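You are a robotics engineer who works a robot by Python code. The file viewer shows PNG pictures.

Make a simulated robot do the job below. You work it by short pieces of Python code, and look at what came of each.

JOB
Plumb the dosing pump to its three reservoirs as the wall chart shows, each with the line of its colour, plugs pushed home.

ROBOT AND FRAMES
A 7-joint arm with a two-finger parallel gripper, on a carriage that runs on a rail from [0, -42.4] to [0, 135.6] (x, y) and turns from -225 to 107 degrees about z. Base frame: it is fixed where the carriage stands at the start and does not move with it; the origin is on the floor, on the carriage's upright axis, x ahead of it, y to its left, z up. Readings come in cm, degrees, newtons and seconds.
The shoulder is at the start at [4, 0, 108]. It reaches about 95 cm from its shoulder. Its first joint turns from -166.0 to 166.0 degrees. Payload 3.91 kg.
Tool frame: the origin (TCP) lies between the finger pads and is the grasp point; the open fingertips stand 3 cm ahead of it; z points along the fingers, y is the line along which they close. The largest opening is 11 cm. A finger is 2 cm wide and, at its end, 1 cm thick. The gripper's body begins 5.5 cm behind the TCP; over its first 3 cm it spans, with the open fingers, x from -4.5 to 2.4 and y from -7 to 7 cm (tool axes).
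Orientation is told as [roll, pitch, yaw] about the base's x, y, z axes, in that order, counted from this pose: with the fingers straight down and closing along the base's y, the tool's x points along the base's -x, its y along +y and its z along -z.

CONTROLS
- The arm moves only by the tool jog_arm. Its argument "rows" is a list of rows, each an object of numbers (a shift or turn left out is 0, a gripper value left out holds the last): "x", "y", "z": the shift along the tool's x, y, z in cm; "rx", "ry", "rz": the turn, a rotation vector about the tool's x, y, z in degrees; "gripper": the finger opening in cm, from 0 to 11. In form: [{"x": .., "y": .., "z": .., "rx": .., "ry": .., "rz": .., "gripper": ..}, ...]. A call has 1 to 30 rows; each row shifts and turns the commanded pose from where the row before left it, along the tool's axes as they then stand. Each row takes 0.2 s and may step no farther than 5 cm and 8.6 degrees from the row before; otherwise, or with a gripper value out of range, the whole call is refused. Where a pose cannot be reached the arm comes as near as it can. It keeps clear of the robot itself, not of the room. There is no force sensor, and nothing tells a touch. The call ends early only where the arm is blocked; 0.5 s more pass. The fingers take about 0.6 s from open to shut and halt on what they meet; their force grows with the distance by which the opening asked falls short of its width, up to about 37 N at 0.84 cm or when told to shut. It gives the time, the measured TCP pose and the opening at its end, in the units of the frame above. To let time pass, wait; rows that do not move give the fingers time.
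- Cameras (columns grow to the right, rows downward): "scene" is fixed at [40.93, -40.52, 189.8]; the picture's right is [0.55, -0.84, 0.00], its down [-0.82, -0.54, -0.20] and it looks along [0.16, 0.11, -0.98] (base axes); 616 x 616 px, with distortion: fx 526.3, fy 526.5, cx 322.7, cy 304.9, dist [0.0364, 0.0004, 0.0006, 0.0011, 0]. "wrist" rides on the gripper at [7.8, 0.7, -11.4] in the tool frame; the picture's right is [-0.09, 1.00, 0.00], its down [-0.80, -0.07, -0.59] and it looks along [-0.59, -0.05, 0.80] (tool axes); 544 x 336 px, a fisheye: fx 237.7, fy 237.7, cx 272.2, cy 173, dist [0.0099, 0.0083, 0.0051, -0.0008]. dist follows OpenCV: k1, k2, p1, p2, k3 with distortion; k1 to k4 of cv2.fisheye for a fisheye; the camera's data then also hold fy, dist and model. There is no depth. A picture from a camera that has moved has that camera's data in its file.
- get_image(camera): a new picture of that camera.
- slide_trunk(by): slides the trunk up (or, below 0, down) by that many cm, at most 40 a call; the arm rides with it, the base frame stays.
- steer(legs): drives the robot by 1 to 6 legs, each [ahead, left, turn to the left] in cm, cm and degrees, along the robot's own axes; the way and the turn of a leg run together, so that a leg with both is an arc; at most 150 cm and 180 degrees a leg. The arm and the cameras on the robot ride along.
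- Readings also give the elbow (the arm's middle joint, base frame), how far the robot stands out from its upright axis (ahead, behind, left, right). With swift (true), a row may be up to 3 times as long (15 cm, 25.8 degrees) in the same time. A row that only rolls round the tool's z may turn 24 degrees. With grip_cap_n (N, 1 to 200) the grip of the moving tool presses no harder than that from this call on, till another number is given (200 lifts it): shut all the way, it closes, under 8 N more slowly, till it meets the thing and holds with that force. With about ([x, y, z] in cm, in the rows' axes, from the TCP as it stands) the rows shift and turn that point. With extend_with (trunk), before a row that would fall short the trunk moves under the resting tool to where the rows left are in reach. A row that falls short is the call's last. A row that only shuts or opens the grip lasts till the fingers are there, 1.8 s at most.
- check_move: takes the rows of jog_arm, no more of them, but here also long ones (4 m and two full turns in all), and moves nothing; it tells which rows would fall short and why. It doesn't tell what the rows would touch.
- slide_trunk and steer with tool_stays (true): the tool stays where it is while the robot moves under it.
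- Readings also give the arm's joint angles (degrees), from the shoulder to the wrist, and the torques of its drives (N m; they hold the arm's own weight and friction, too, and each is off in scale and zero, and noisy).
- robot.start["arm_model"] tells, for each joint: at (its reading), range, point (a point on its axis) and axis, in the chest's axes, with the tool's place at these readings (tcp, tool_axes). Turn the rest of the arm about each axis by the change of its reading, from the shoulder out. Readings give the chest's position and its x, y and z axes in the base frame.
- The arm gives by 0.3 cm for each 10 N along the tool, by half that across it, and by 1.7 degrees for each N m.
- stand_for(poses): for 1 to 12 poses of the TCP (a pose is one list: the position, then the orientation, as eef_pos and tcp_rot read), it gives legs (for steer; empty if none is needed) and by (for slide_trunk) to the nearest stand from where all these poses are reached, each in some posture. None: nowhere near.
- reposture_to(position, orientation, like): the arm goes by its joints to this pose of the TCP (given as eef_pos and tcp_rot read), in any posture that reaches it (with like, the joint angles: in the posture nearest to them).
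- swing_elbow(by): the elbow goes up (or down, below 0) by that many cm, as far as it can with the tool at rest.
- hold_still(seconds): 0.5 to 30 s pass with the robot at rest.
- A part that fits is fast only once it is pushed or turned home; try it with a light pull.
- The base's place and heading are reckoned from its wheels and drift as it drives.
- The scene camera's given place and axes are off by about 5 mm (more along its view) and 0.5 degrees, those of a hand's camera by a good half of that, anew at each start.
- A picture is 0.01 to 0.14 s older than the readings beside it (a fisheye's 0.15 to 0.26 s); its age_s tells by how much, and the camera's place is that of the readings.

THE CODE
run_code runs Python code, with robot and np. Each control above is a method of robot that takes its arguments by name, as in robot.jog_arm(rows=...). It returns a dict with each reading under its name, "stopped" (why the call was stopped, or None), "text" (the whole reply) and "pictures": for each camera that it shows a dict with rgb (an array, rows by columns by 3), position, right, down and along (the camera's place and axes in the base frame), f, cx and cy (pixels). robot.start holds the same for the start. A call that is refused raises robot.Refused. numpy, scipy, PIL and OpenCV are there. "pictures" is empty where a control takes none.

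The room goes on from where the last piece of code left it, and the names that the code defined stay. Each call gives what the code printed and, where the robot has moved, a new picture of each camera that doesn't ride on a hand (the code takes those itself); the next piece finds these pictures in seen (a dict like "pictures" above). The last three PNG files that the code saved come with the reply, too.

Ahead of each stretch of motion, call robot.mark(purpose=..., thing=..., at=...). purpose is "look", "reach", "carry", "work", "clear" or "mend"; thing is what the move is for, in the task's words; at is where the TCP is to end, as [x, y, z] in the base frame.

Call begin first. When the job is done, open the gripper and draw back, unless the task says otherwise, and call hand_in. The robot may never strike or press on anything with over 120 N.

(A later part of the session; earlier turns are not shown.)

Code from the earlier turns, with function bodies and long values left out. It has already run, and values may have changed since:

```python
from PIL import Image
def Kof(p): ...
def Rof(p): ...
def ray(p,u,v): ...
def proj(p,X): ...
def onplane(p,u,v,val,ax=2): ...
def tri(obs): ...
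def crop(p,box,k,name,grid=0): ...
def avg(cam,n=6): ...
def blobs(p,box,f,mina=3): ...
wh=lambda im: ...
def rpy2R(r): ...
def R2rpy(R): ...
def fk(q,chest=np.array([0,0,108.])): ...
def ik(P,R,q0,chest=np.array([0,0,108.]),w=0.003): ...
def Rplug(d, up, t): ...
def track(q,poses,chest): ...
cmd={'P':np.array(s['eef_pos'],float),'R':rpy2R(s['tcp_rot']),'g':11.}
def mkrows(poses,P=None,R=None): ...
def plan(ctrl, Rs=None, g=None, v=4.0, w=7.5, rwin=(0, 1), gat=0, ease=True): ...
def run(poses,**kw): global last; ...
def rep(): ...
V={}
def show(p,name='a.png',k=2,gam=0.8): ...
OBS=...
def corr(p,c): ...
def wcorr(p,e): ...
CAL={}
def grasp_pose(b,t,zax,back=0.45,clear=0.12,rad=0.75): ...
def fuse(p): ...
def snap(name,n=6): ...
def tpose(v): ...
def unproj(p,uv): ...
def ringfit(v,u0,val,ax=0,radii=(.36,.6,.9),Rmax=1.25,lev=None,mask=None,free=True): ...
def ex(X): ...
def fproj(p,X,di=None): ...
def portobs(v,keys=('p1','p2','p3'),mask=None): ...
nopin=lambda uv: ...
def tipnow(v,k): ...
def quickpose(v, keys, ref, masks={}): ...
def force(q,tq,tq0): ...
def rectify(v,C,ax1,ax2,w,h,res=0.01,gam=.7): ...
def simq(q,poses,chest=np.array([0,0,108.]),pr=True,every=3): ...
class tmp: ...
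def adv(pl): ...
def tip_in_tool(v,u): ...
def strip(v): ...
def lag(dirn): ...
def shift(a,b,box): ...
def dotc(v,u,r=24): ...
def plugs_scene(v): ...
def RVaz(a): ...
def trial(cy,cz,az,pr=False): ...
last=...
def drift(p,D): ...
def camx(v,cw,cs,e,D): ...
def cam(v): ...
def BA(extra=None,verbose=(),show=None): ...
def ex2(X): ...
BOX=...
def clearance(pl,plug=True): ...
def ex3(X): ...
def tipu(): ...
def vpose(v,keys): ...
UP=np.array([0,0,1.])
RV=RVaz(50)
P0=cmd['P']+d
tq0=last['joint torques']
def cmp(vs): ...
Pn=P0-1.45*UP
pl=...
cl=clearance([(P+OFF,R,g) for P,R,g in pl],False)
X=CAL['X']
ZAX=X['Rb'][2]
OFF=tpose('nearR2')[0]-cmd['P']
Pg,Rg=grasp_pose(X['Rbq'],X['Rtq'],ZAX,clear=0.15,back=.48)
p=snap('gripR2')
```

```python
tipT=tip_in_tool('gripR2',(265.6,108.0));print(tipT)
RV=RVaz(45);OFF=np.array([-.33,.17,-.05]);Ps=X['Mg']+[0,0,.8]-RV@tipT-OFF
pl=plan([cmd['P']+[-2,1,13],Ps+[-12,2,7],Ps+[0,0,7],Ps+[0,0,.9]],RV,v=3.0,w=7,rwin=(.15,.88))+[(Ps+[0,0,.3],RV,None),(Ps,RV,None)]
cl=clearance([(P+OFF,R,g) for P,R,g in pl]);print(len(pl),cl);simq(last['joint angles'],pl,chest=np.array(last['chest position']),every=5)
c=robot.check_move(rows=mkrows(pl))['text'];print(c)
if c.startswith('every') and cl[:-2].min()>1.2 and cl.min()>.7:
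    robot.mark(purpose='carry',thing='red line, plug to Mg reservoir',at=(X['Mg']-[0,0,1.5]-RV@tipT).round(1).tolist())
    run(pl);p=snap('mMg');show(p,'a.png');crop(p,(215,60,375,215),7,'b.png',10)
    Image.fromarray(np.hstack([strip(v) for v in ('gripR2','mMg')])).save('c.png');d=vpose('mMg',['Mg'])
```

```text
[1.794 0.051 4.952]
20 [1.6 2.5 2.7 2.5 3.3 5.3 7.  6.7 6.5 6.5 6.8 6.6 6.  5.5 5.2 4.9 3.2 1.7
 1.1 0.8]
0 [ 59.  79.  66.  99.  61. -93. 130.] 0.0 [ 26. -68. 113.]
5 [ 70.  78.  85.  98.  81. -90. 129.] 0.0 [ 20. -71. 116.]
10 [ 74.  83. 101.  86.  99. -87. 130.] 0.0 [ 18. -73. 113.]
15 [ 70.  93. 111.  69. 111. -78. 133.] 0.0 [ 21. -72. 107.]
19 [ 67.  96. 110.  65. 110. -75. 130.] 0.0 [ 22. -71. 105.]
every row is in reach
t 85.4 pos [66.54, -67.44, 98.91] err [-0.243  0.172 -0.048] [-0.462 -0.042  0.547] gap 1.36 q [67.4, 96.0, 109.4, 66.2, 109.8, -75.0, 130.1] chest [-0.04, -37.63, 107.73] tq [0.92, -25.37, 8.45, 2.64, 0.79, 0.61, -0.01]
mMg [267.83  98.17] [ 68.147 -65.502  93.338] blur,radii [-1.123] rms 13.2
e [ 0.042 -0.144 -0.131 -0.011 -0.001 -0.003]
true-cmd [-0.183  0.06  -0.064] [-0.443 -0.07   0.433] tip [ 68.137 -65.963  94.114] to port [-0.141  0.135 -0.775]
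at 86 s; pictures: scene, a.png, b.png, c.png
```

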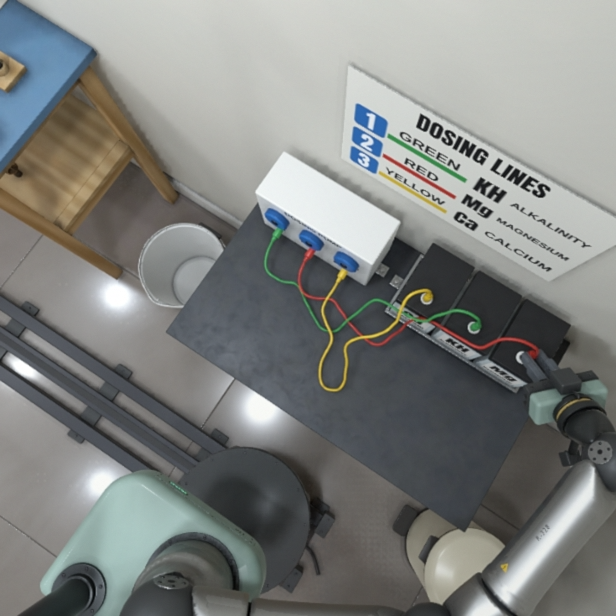

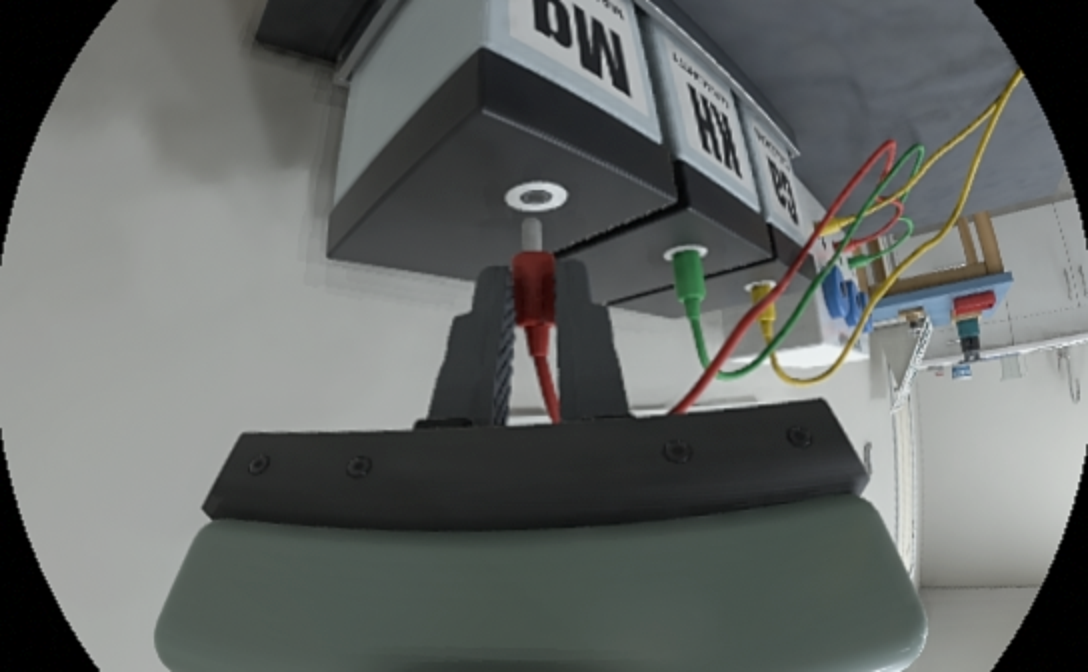

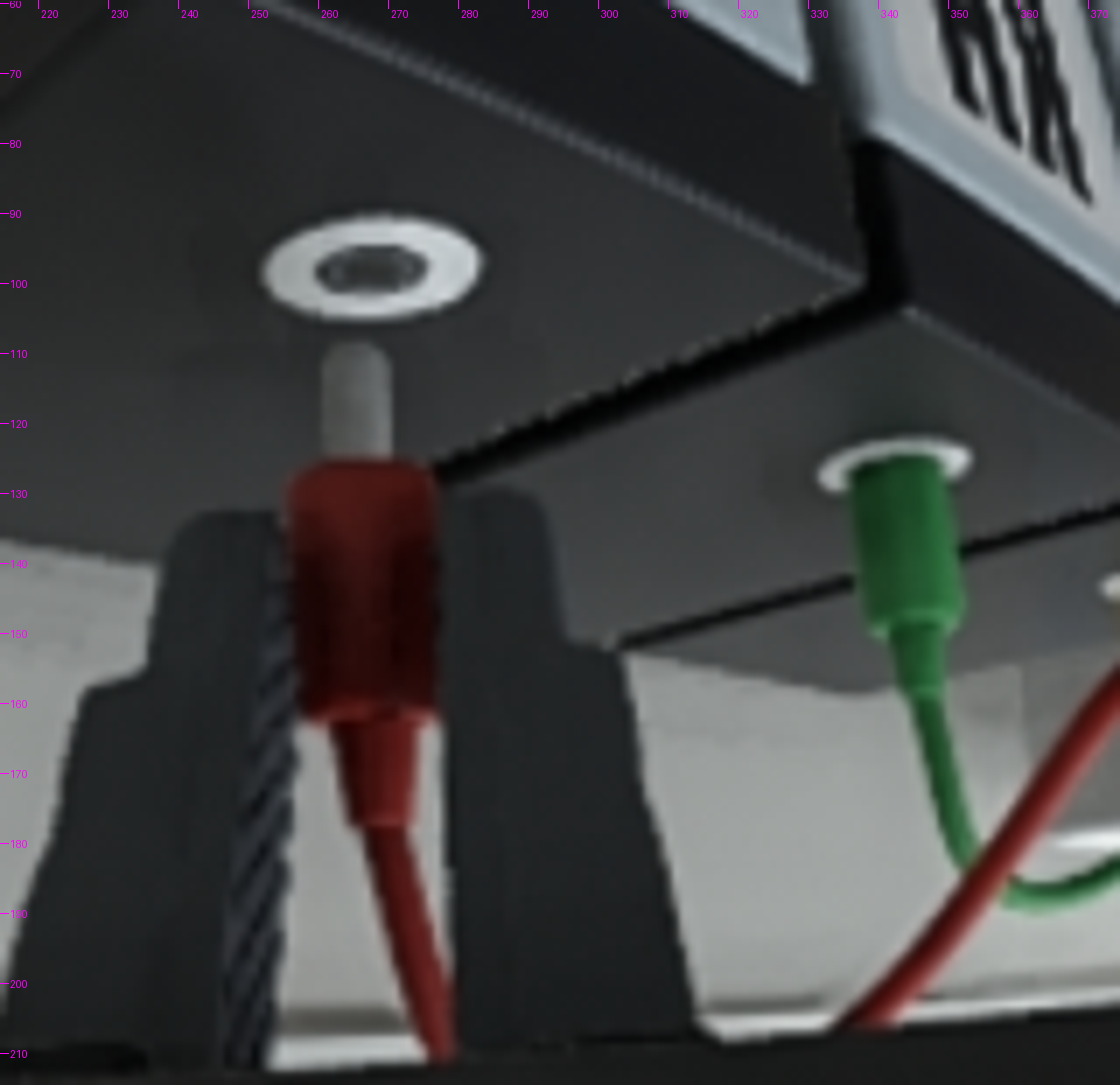

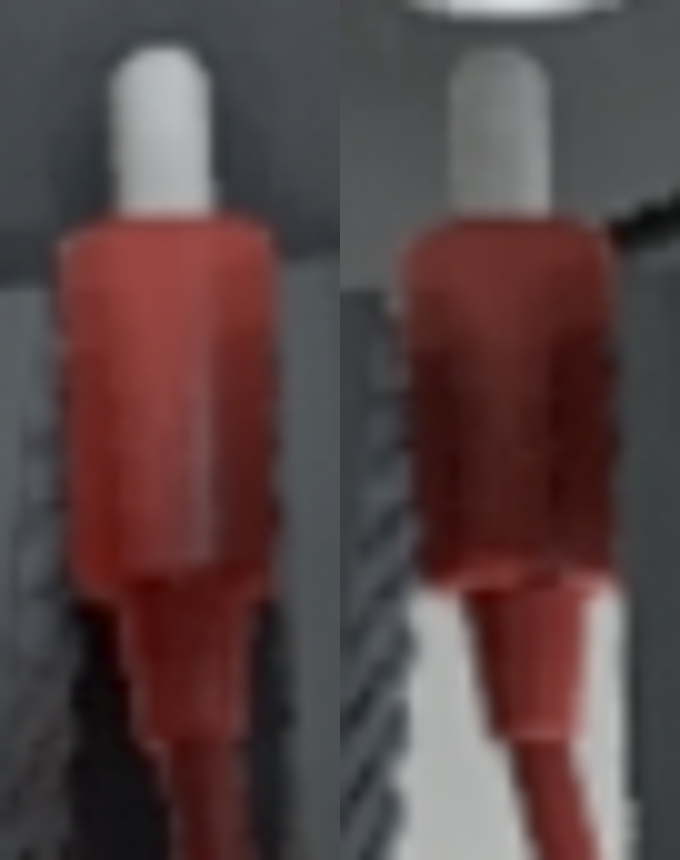

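```python
tipT=tipT-np.array([0,.025,0])
ringfit('mMg',(267.8,98.2),CAL['X']['Mg'][2],ax=2,radii=(.55,1.13),Rmax=1.7,mask=lambda uv:~((abs(uv[:,0]-265.3)<7)&(uv[:,1]>106.5)))
ringfit('mKH',(264.3,103.2),CAL['X']['Mg'][2],ax=2,radii=(.55,1.13),Rmax=1.7,mask=lambda uv:~((abs(uv[:,0]-265.3)<7)&(uv[:,1]>110.5)))
print('KH ring predicted',fproj(cam('mMg'),CAL['X']['KH']),'seen (342.3,126.0)');d=tipnow('mMg','Mg')
if abs(fproj(cam('mMg'),CAL['X']['KH'])[0]-[342.3,126.0]).max()<.8:
    P0=cmd['P']+d;tq0=last['joint torques']
    robot.mark(purpose='work',thing='red line, push plug home in Mg reservoir',at=(P0-1.5*UP).round(1).tolist())
    run([(P0-z*UP,RV,None) for z in (-.55,-.25,.05,.4,.8)]);print('lag',lag(-UP),'F',force(last['joint angles'],last['joint torques'],tq0))
    if lag(-UP)<0.42:
        run([(P0-z*UP,RV,None) for z in (1.15,1.5,1.8,2.05,2.2,2.2)]);print('F',force(last['joint angles'],last['joint torques'],tq0))
    p=snap('hMg');cmp(('uCa','h2KH','hMg'));show(p,'c.png')
```

```text
mMg [267.84  98.21] [ 68.003 -65.818  93.338] blur,radii [0.908 0.582 1.121] rms 12.4
mKH [264.22 103.19] [ 67.948 -55.765  93.338] blur,radii [0.905 0.585 1.122] rms 13.8
KH ring predicted [[342.323 126.328]] seen (342.3,126.0)
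true-cmd [-0.183  0.06  -0.064] [-0.443 -0.07   0.433] tip [ 68.155 -65.98   94.114] to port [-0.159  0.153 -0.775]
t 87.0 pos [66.39, -67.3, 97.65] err [-0.235  0.159  0.267] [-0.177 -0.322  0.446] gap 1.36 q [68.0, 97.3, 108.7, 67.1, 109.6, -74.0, 129.6] chest [-0.05, -37.6, 107.73] tq [1.29, -23.16, 6.61, 0.86, -0.18, 0.25, -0.13]
lag 0.26696647652985916 F [ 0.443 -1.888 -4.714]
t 88.3 pos [66.33, -67.38, 96.65] err [-0.295  0.079  0.667] [-0.06  -0.632  0.503] gap 1.36 q [68.3, 98.1, 108.2, 67.5, 109.4, -73.0, 129.0] chest [-0.08, -37.6, 107.73] tq [1.27, -19.1, 2.94, 1.4, -0.76, -0.84, -0.05]
F [ -0.8    -0.344 -11.806]
at 88 s; pictures: scene, b.png, c.png
```

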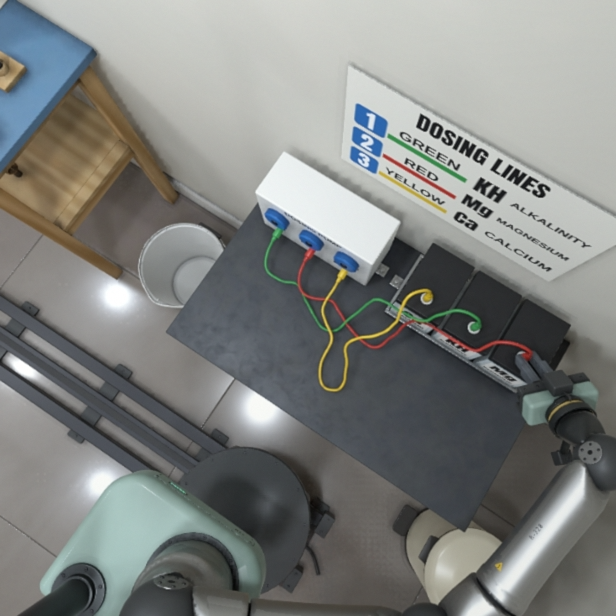

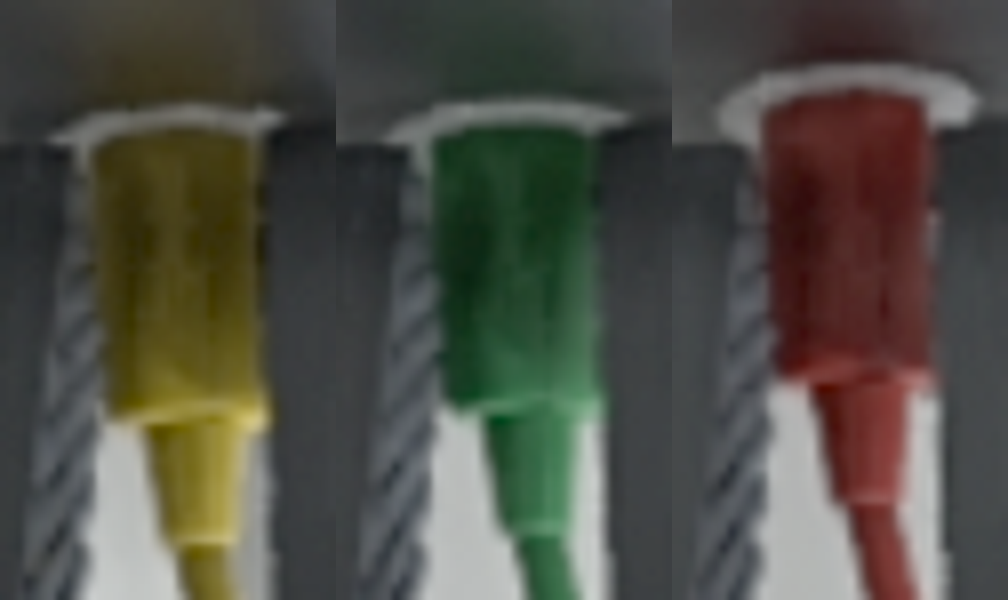

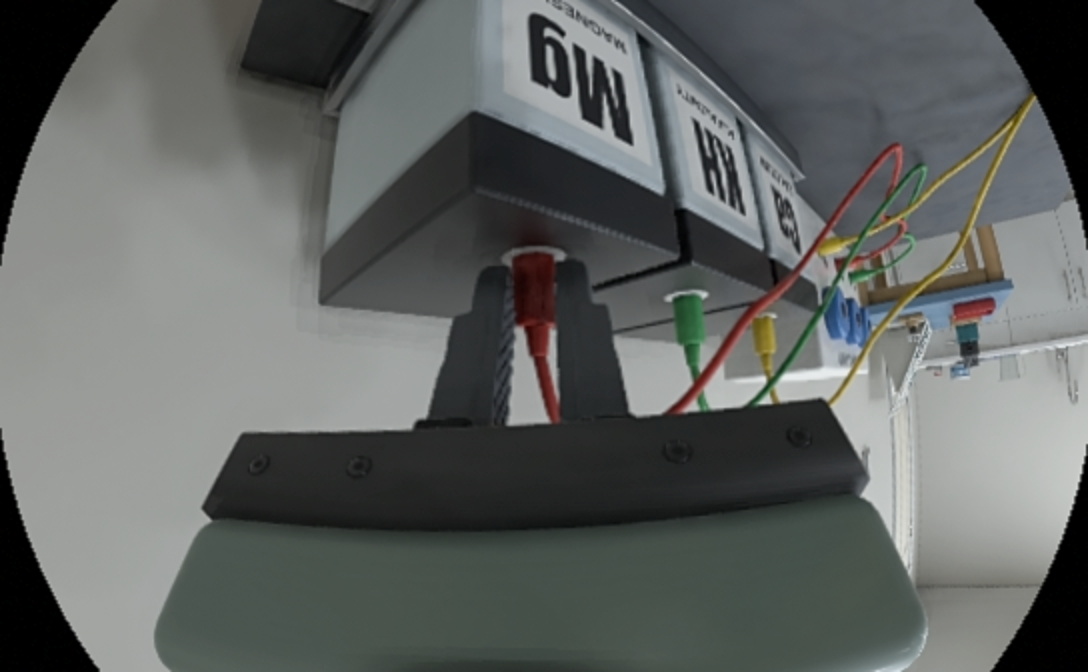

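```python
run([(P0-z*UP,RV,None) for z in (2.35,2.4,2.4)]);print('F',force(last['joint angles'],last['joint torques'],tq0));snap('h2Mg')
robot.mark(purpose='work',thing='red line, light pull on plug in Mg reservoir',at=(P0-1.2*UP).round(1).tolist())
run([(P0-z*UP,RV,None) for z in (1.9,1.5,1.2,1.2)]);print('F',force(last['joint angles'],last['joint torques'],tq0))
p=snap('uMg');print('ring',shift('hMg','h2Mg',(245,116,287,132)),shift('h2Mg','uMg',(245,116,287,132)));cmp(('uKH','hMg','h2Mg','uMg'))
```

```text
t 89.0 pos [66.31, -67.39, 96.64] err [-0.315  0.069  0.857] [ 0.129 -1.011  0.459] gap 1.36 q [68.4, 98.3, 108.2, 67.4, 109.5, -72.9, 128.8] chest [-0.09, -37.5, 107.82] tq [2.26, -16.74, 0.89, 0.05, -1.78, -1.16, -0.13]
F [ -0.271  -2.292 -16.681]
t 89.9 pos [66.38, -67.36, 96.69] err [-0.245  0.099 -0.293] [-0.363  0.059  0.588] gap 1.36 q [68.1, 97.6, 107.9, 67.1, 109.6, -73.5, 129.3] chest [0.08, -37.59, 107.78] tq [2.09, -28.29, 11.02, 1.64, 0.75, 1.17, -0.02]
F [-0.219 -2.944  4.517]
ring (array([-0.09,  0.13], dtype=float32), 0.992) (array([ 0.02, -0.31], dtype=float32), 0.985)
at 90 s; pictures: scene, b.png
```

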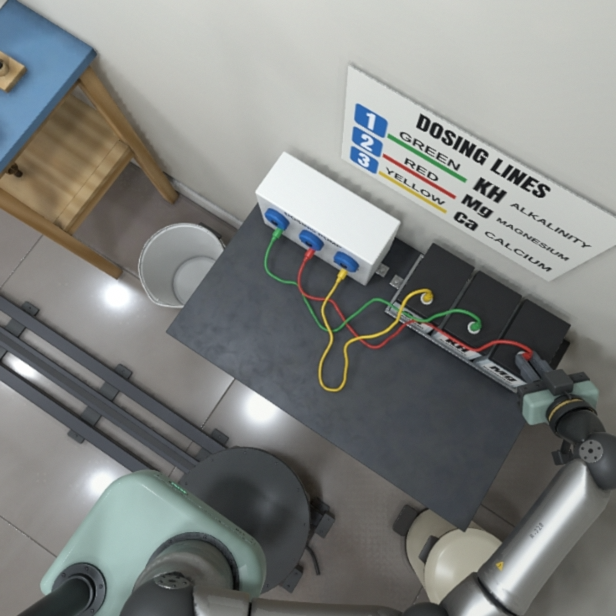

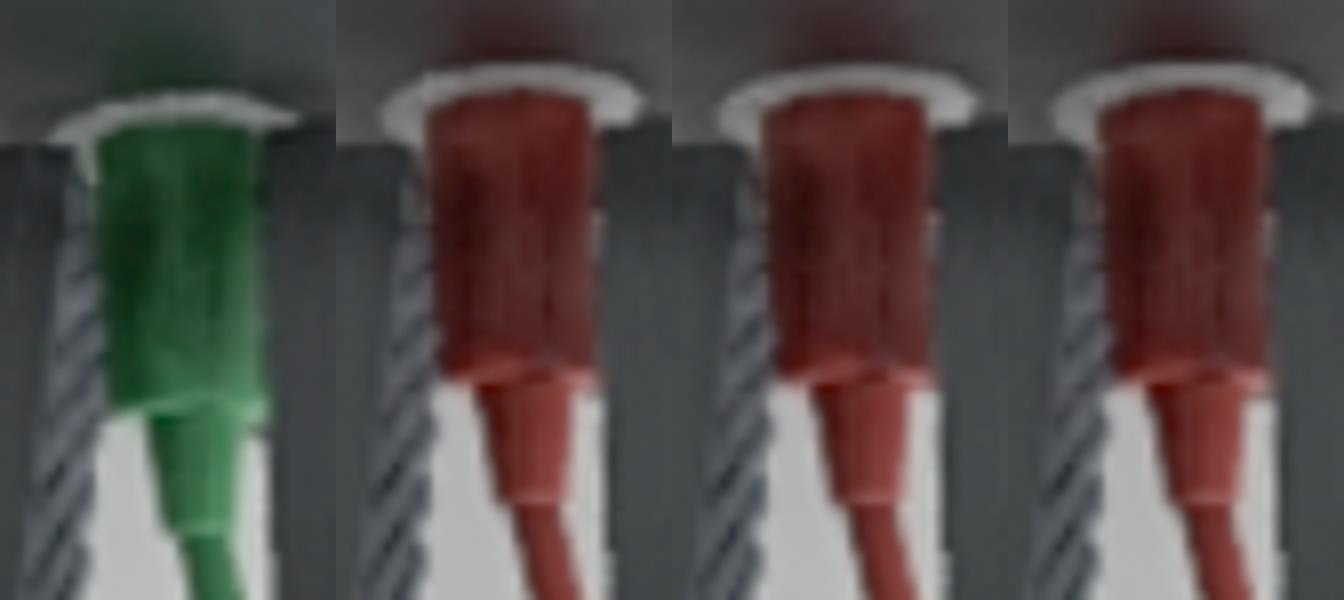

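```python
Pn=P0-1.45*UP;Pe=Pn-13*RV[:,2]+[-4,2,0]
robot.mark(purpose='clear',thing='red line, plug in Mg reservoir',at=Pe.round(1).tolist())
with tmp():
    cmd['P']=Pn-3*RV[:,2];pl=plan([Pn-8*RV[:,2],Pe],v=3,g=8.,gat=.5)
pl=[(Pn,RV,2.9),(Pn,RV,2.9)]+[(Pn-a*RV[:,2],RV,None) for a in (1.,3.)]+pl
c=robot.check_move(rows=mkrows(pl))['text'];print(c,clearance(pl,False))
if c.startswith('every'):
    run(pl);p=snap('end');show(p,'a.png');V['scene5']=avg('scene');crop(V['scene5'],(240,50,616,420),3,'b.png');crop(p,(240,0,440,150),6,'c.png')
```

```text
every row is in reach [ 0.6  0.6  1.3  2.7  3.6  5.2  6.7  8.6 10.6 11.7]
t 92.3 pos [55.76, -71.91, 105.76] err [-0.365  0.049 -0.165] [-0.491 -0.212  0.106] gap 7.98 q [82.0, 93.2, 113.6, 78.6, 115.1, -81.7, 133.1] chest [0.03, -37.6, 107.79] tq [0.1, -23.4, 9.01, 1.4, 0.82, 0.52, -0.09]
at 92 s; pictures: scene, a.png, b.png, c.png
```

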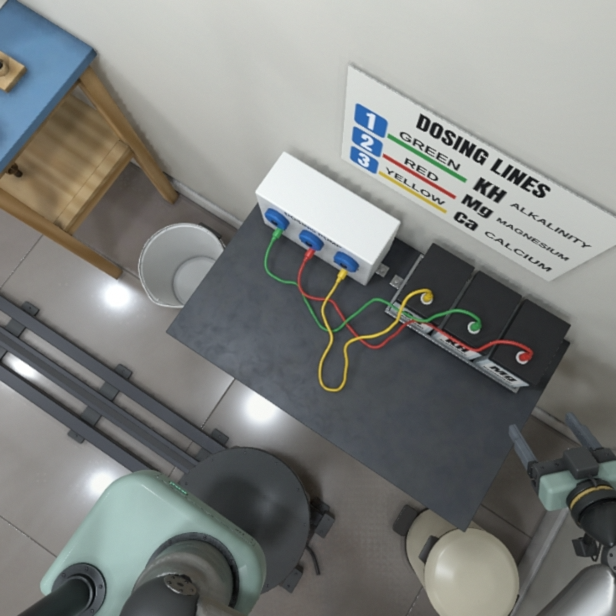

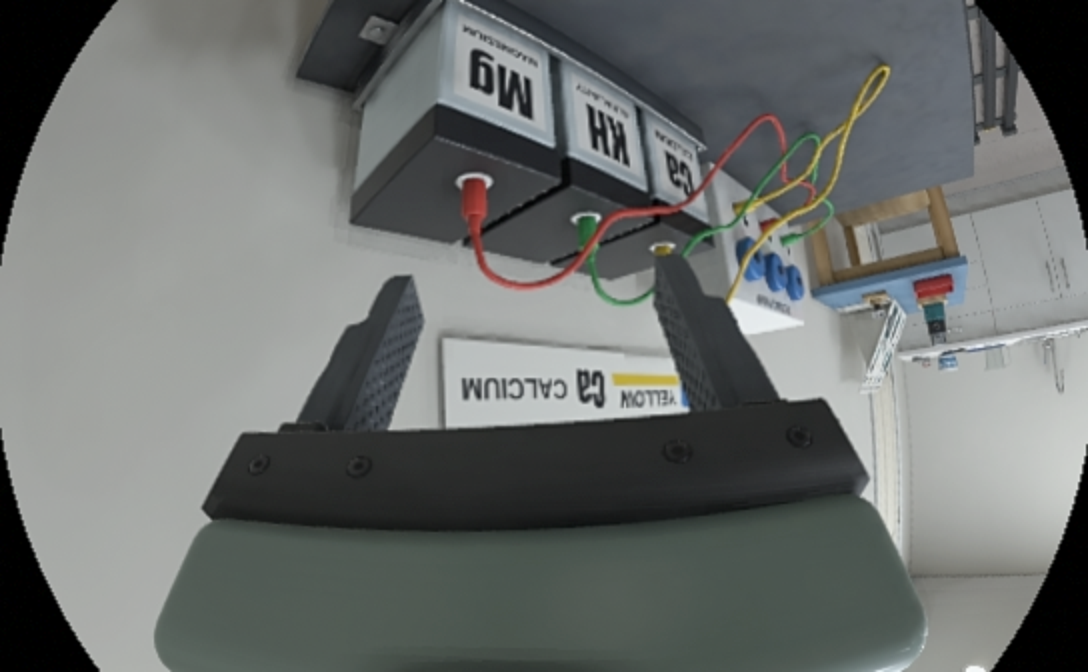

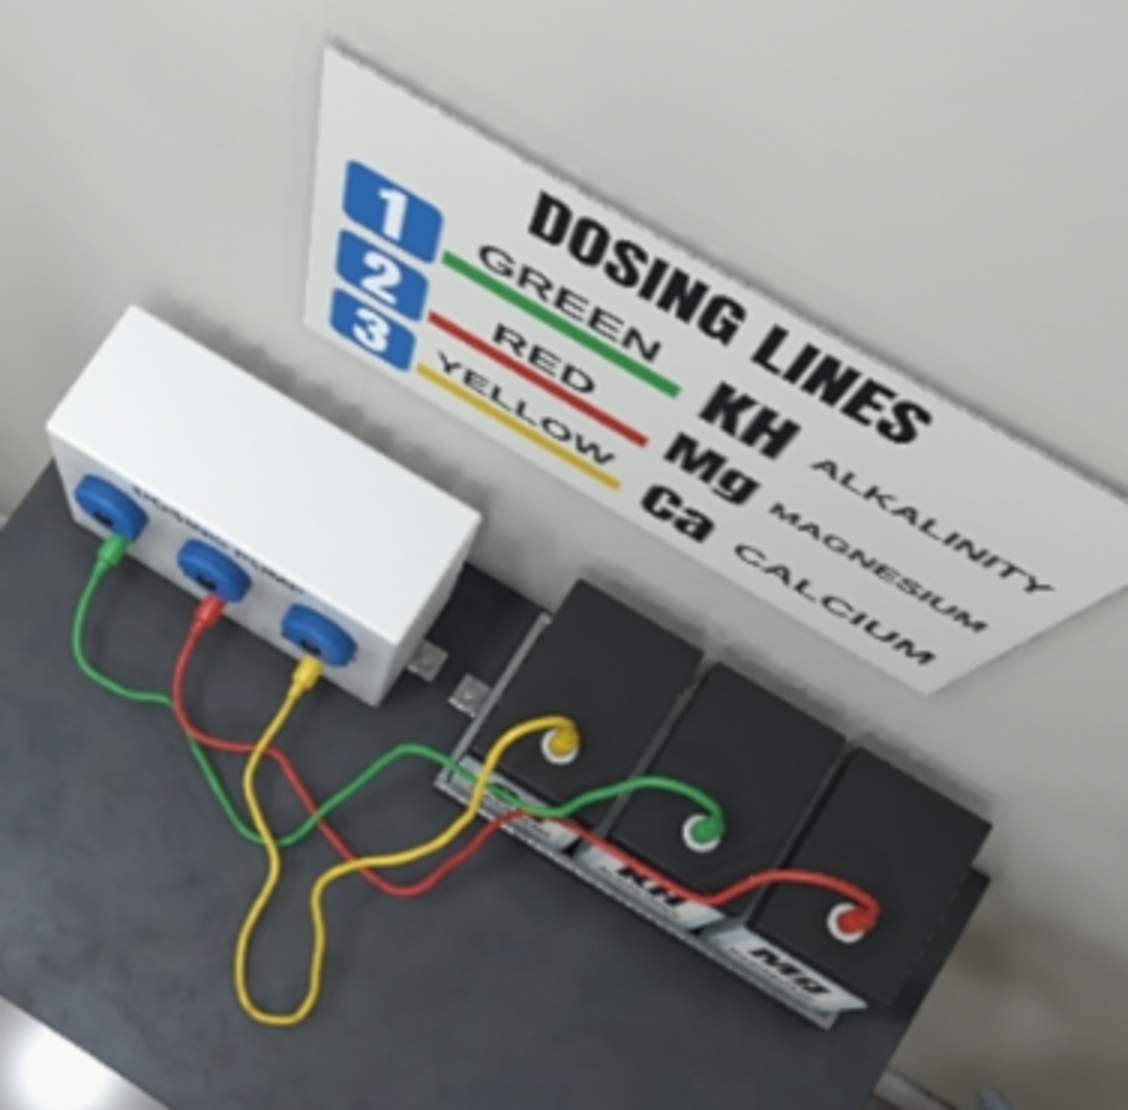

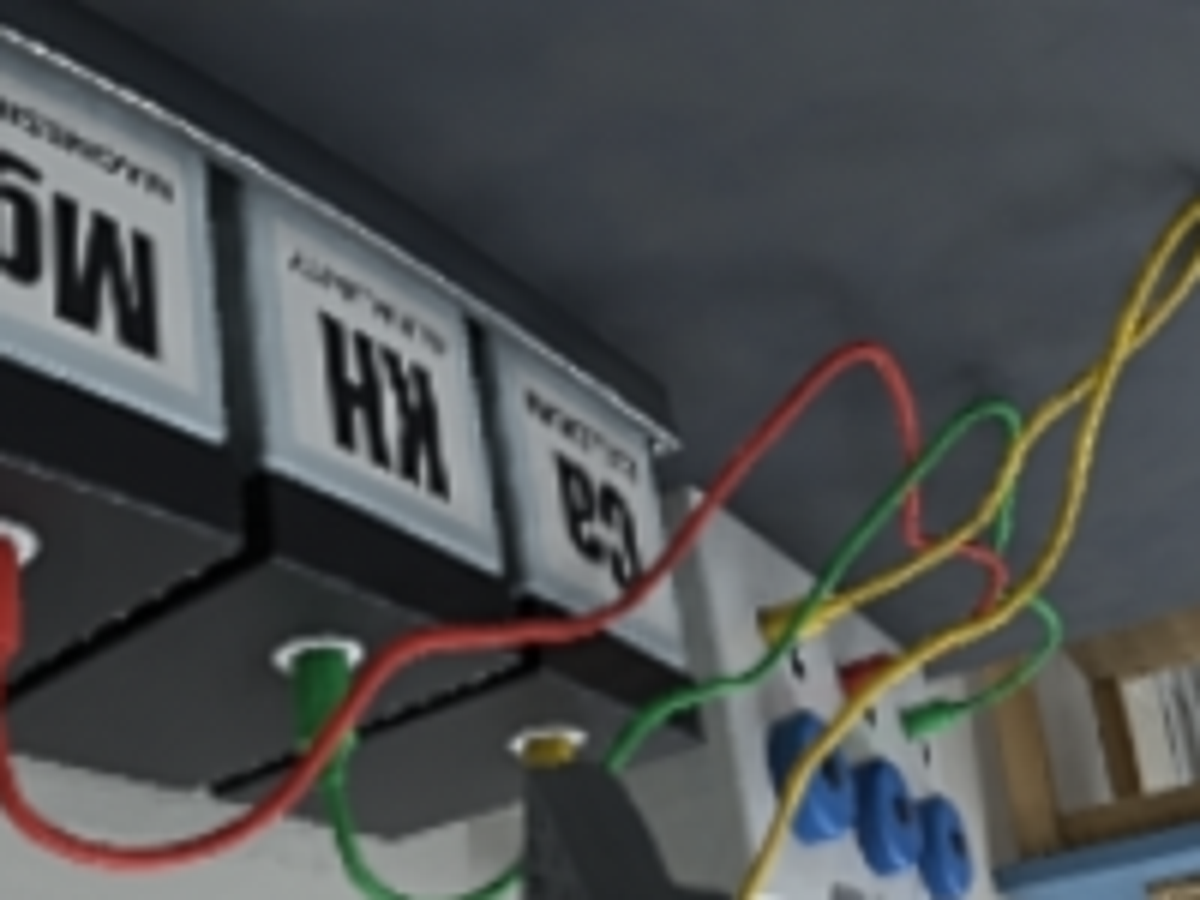

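Request:
hand_in()

```text
Handed in.
```

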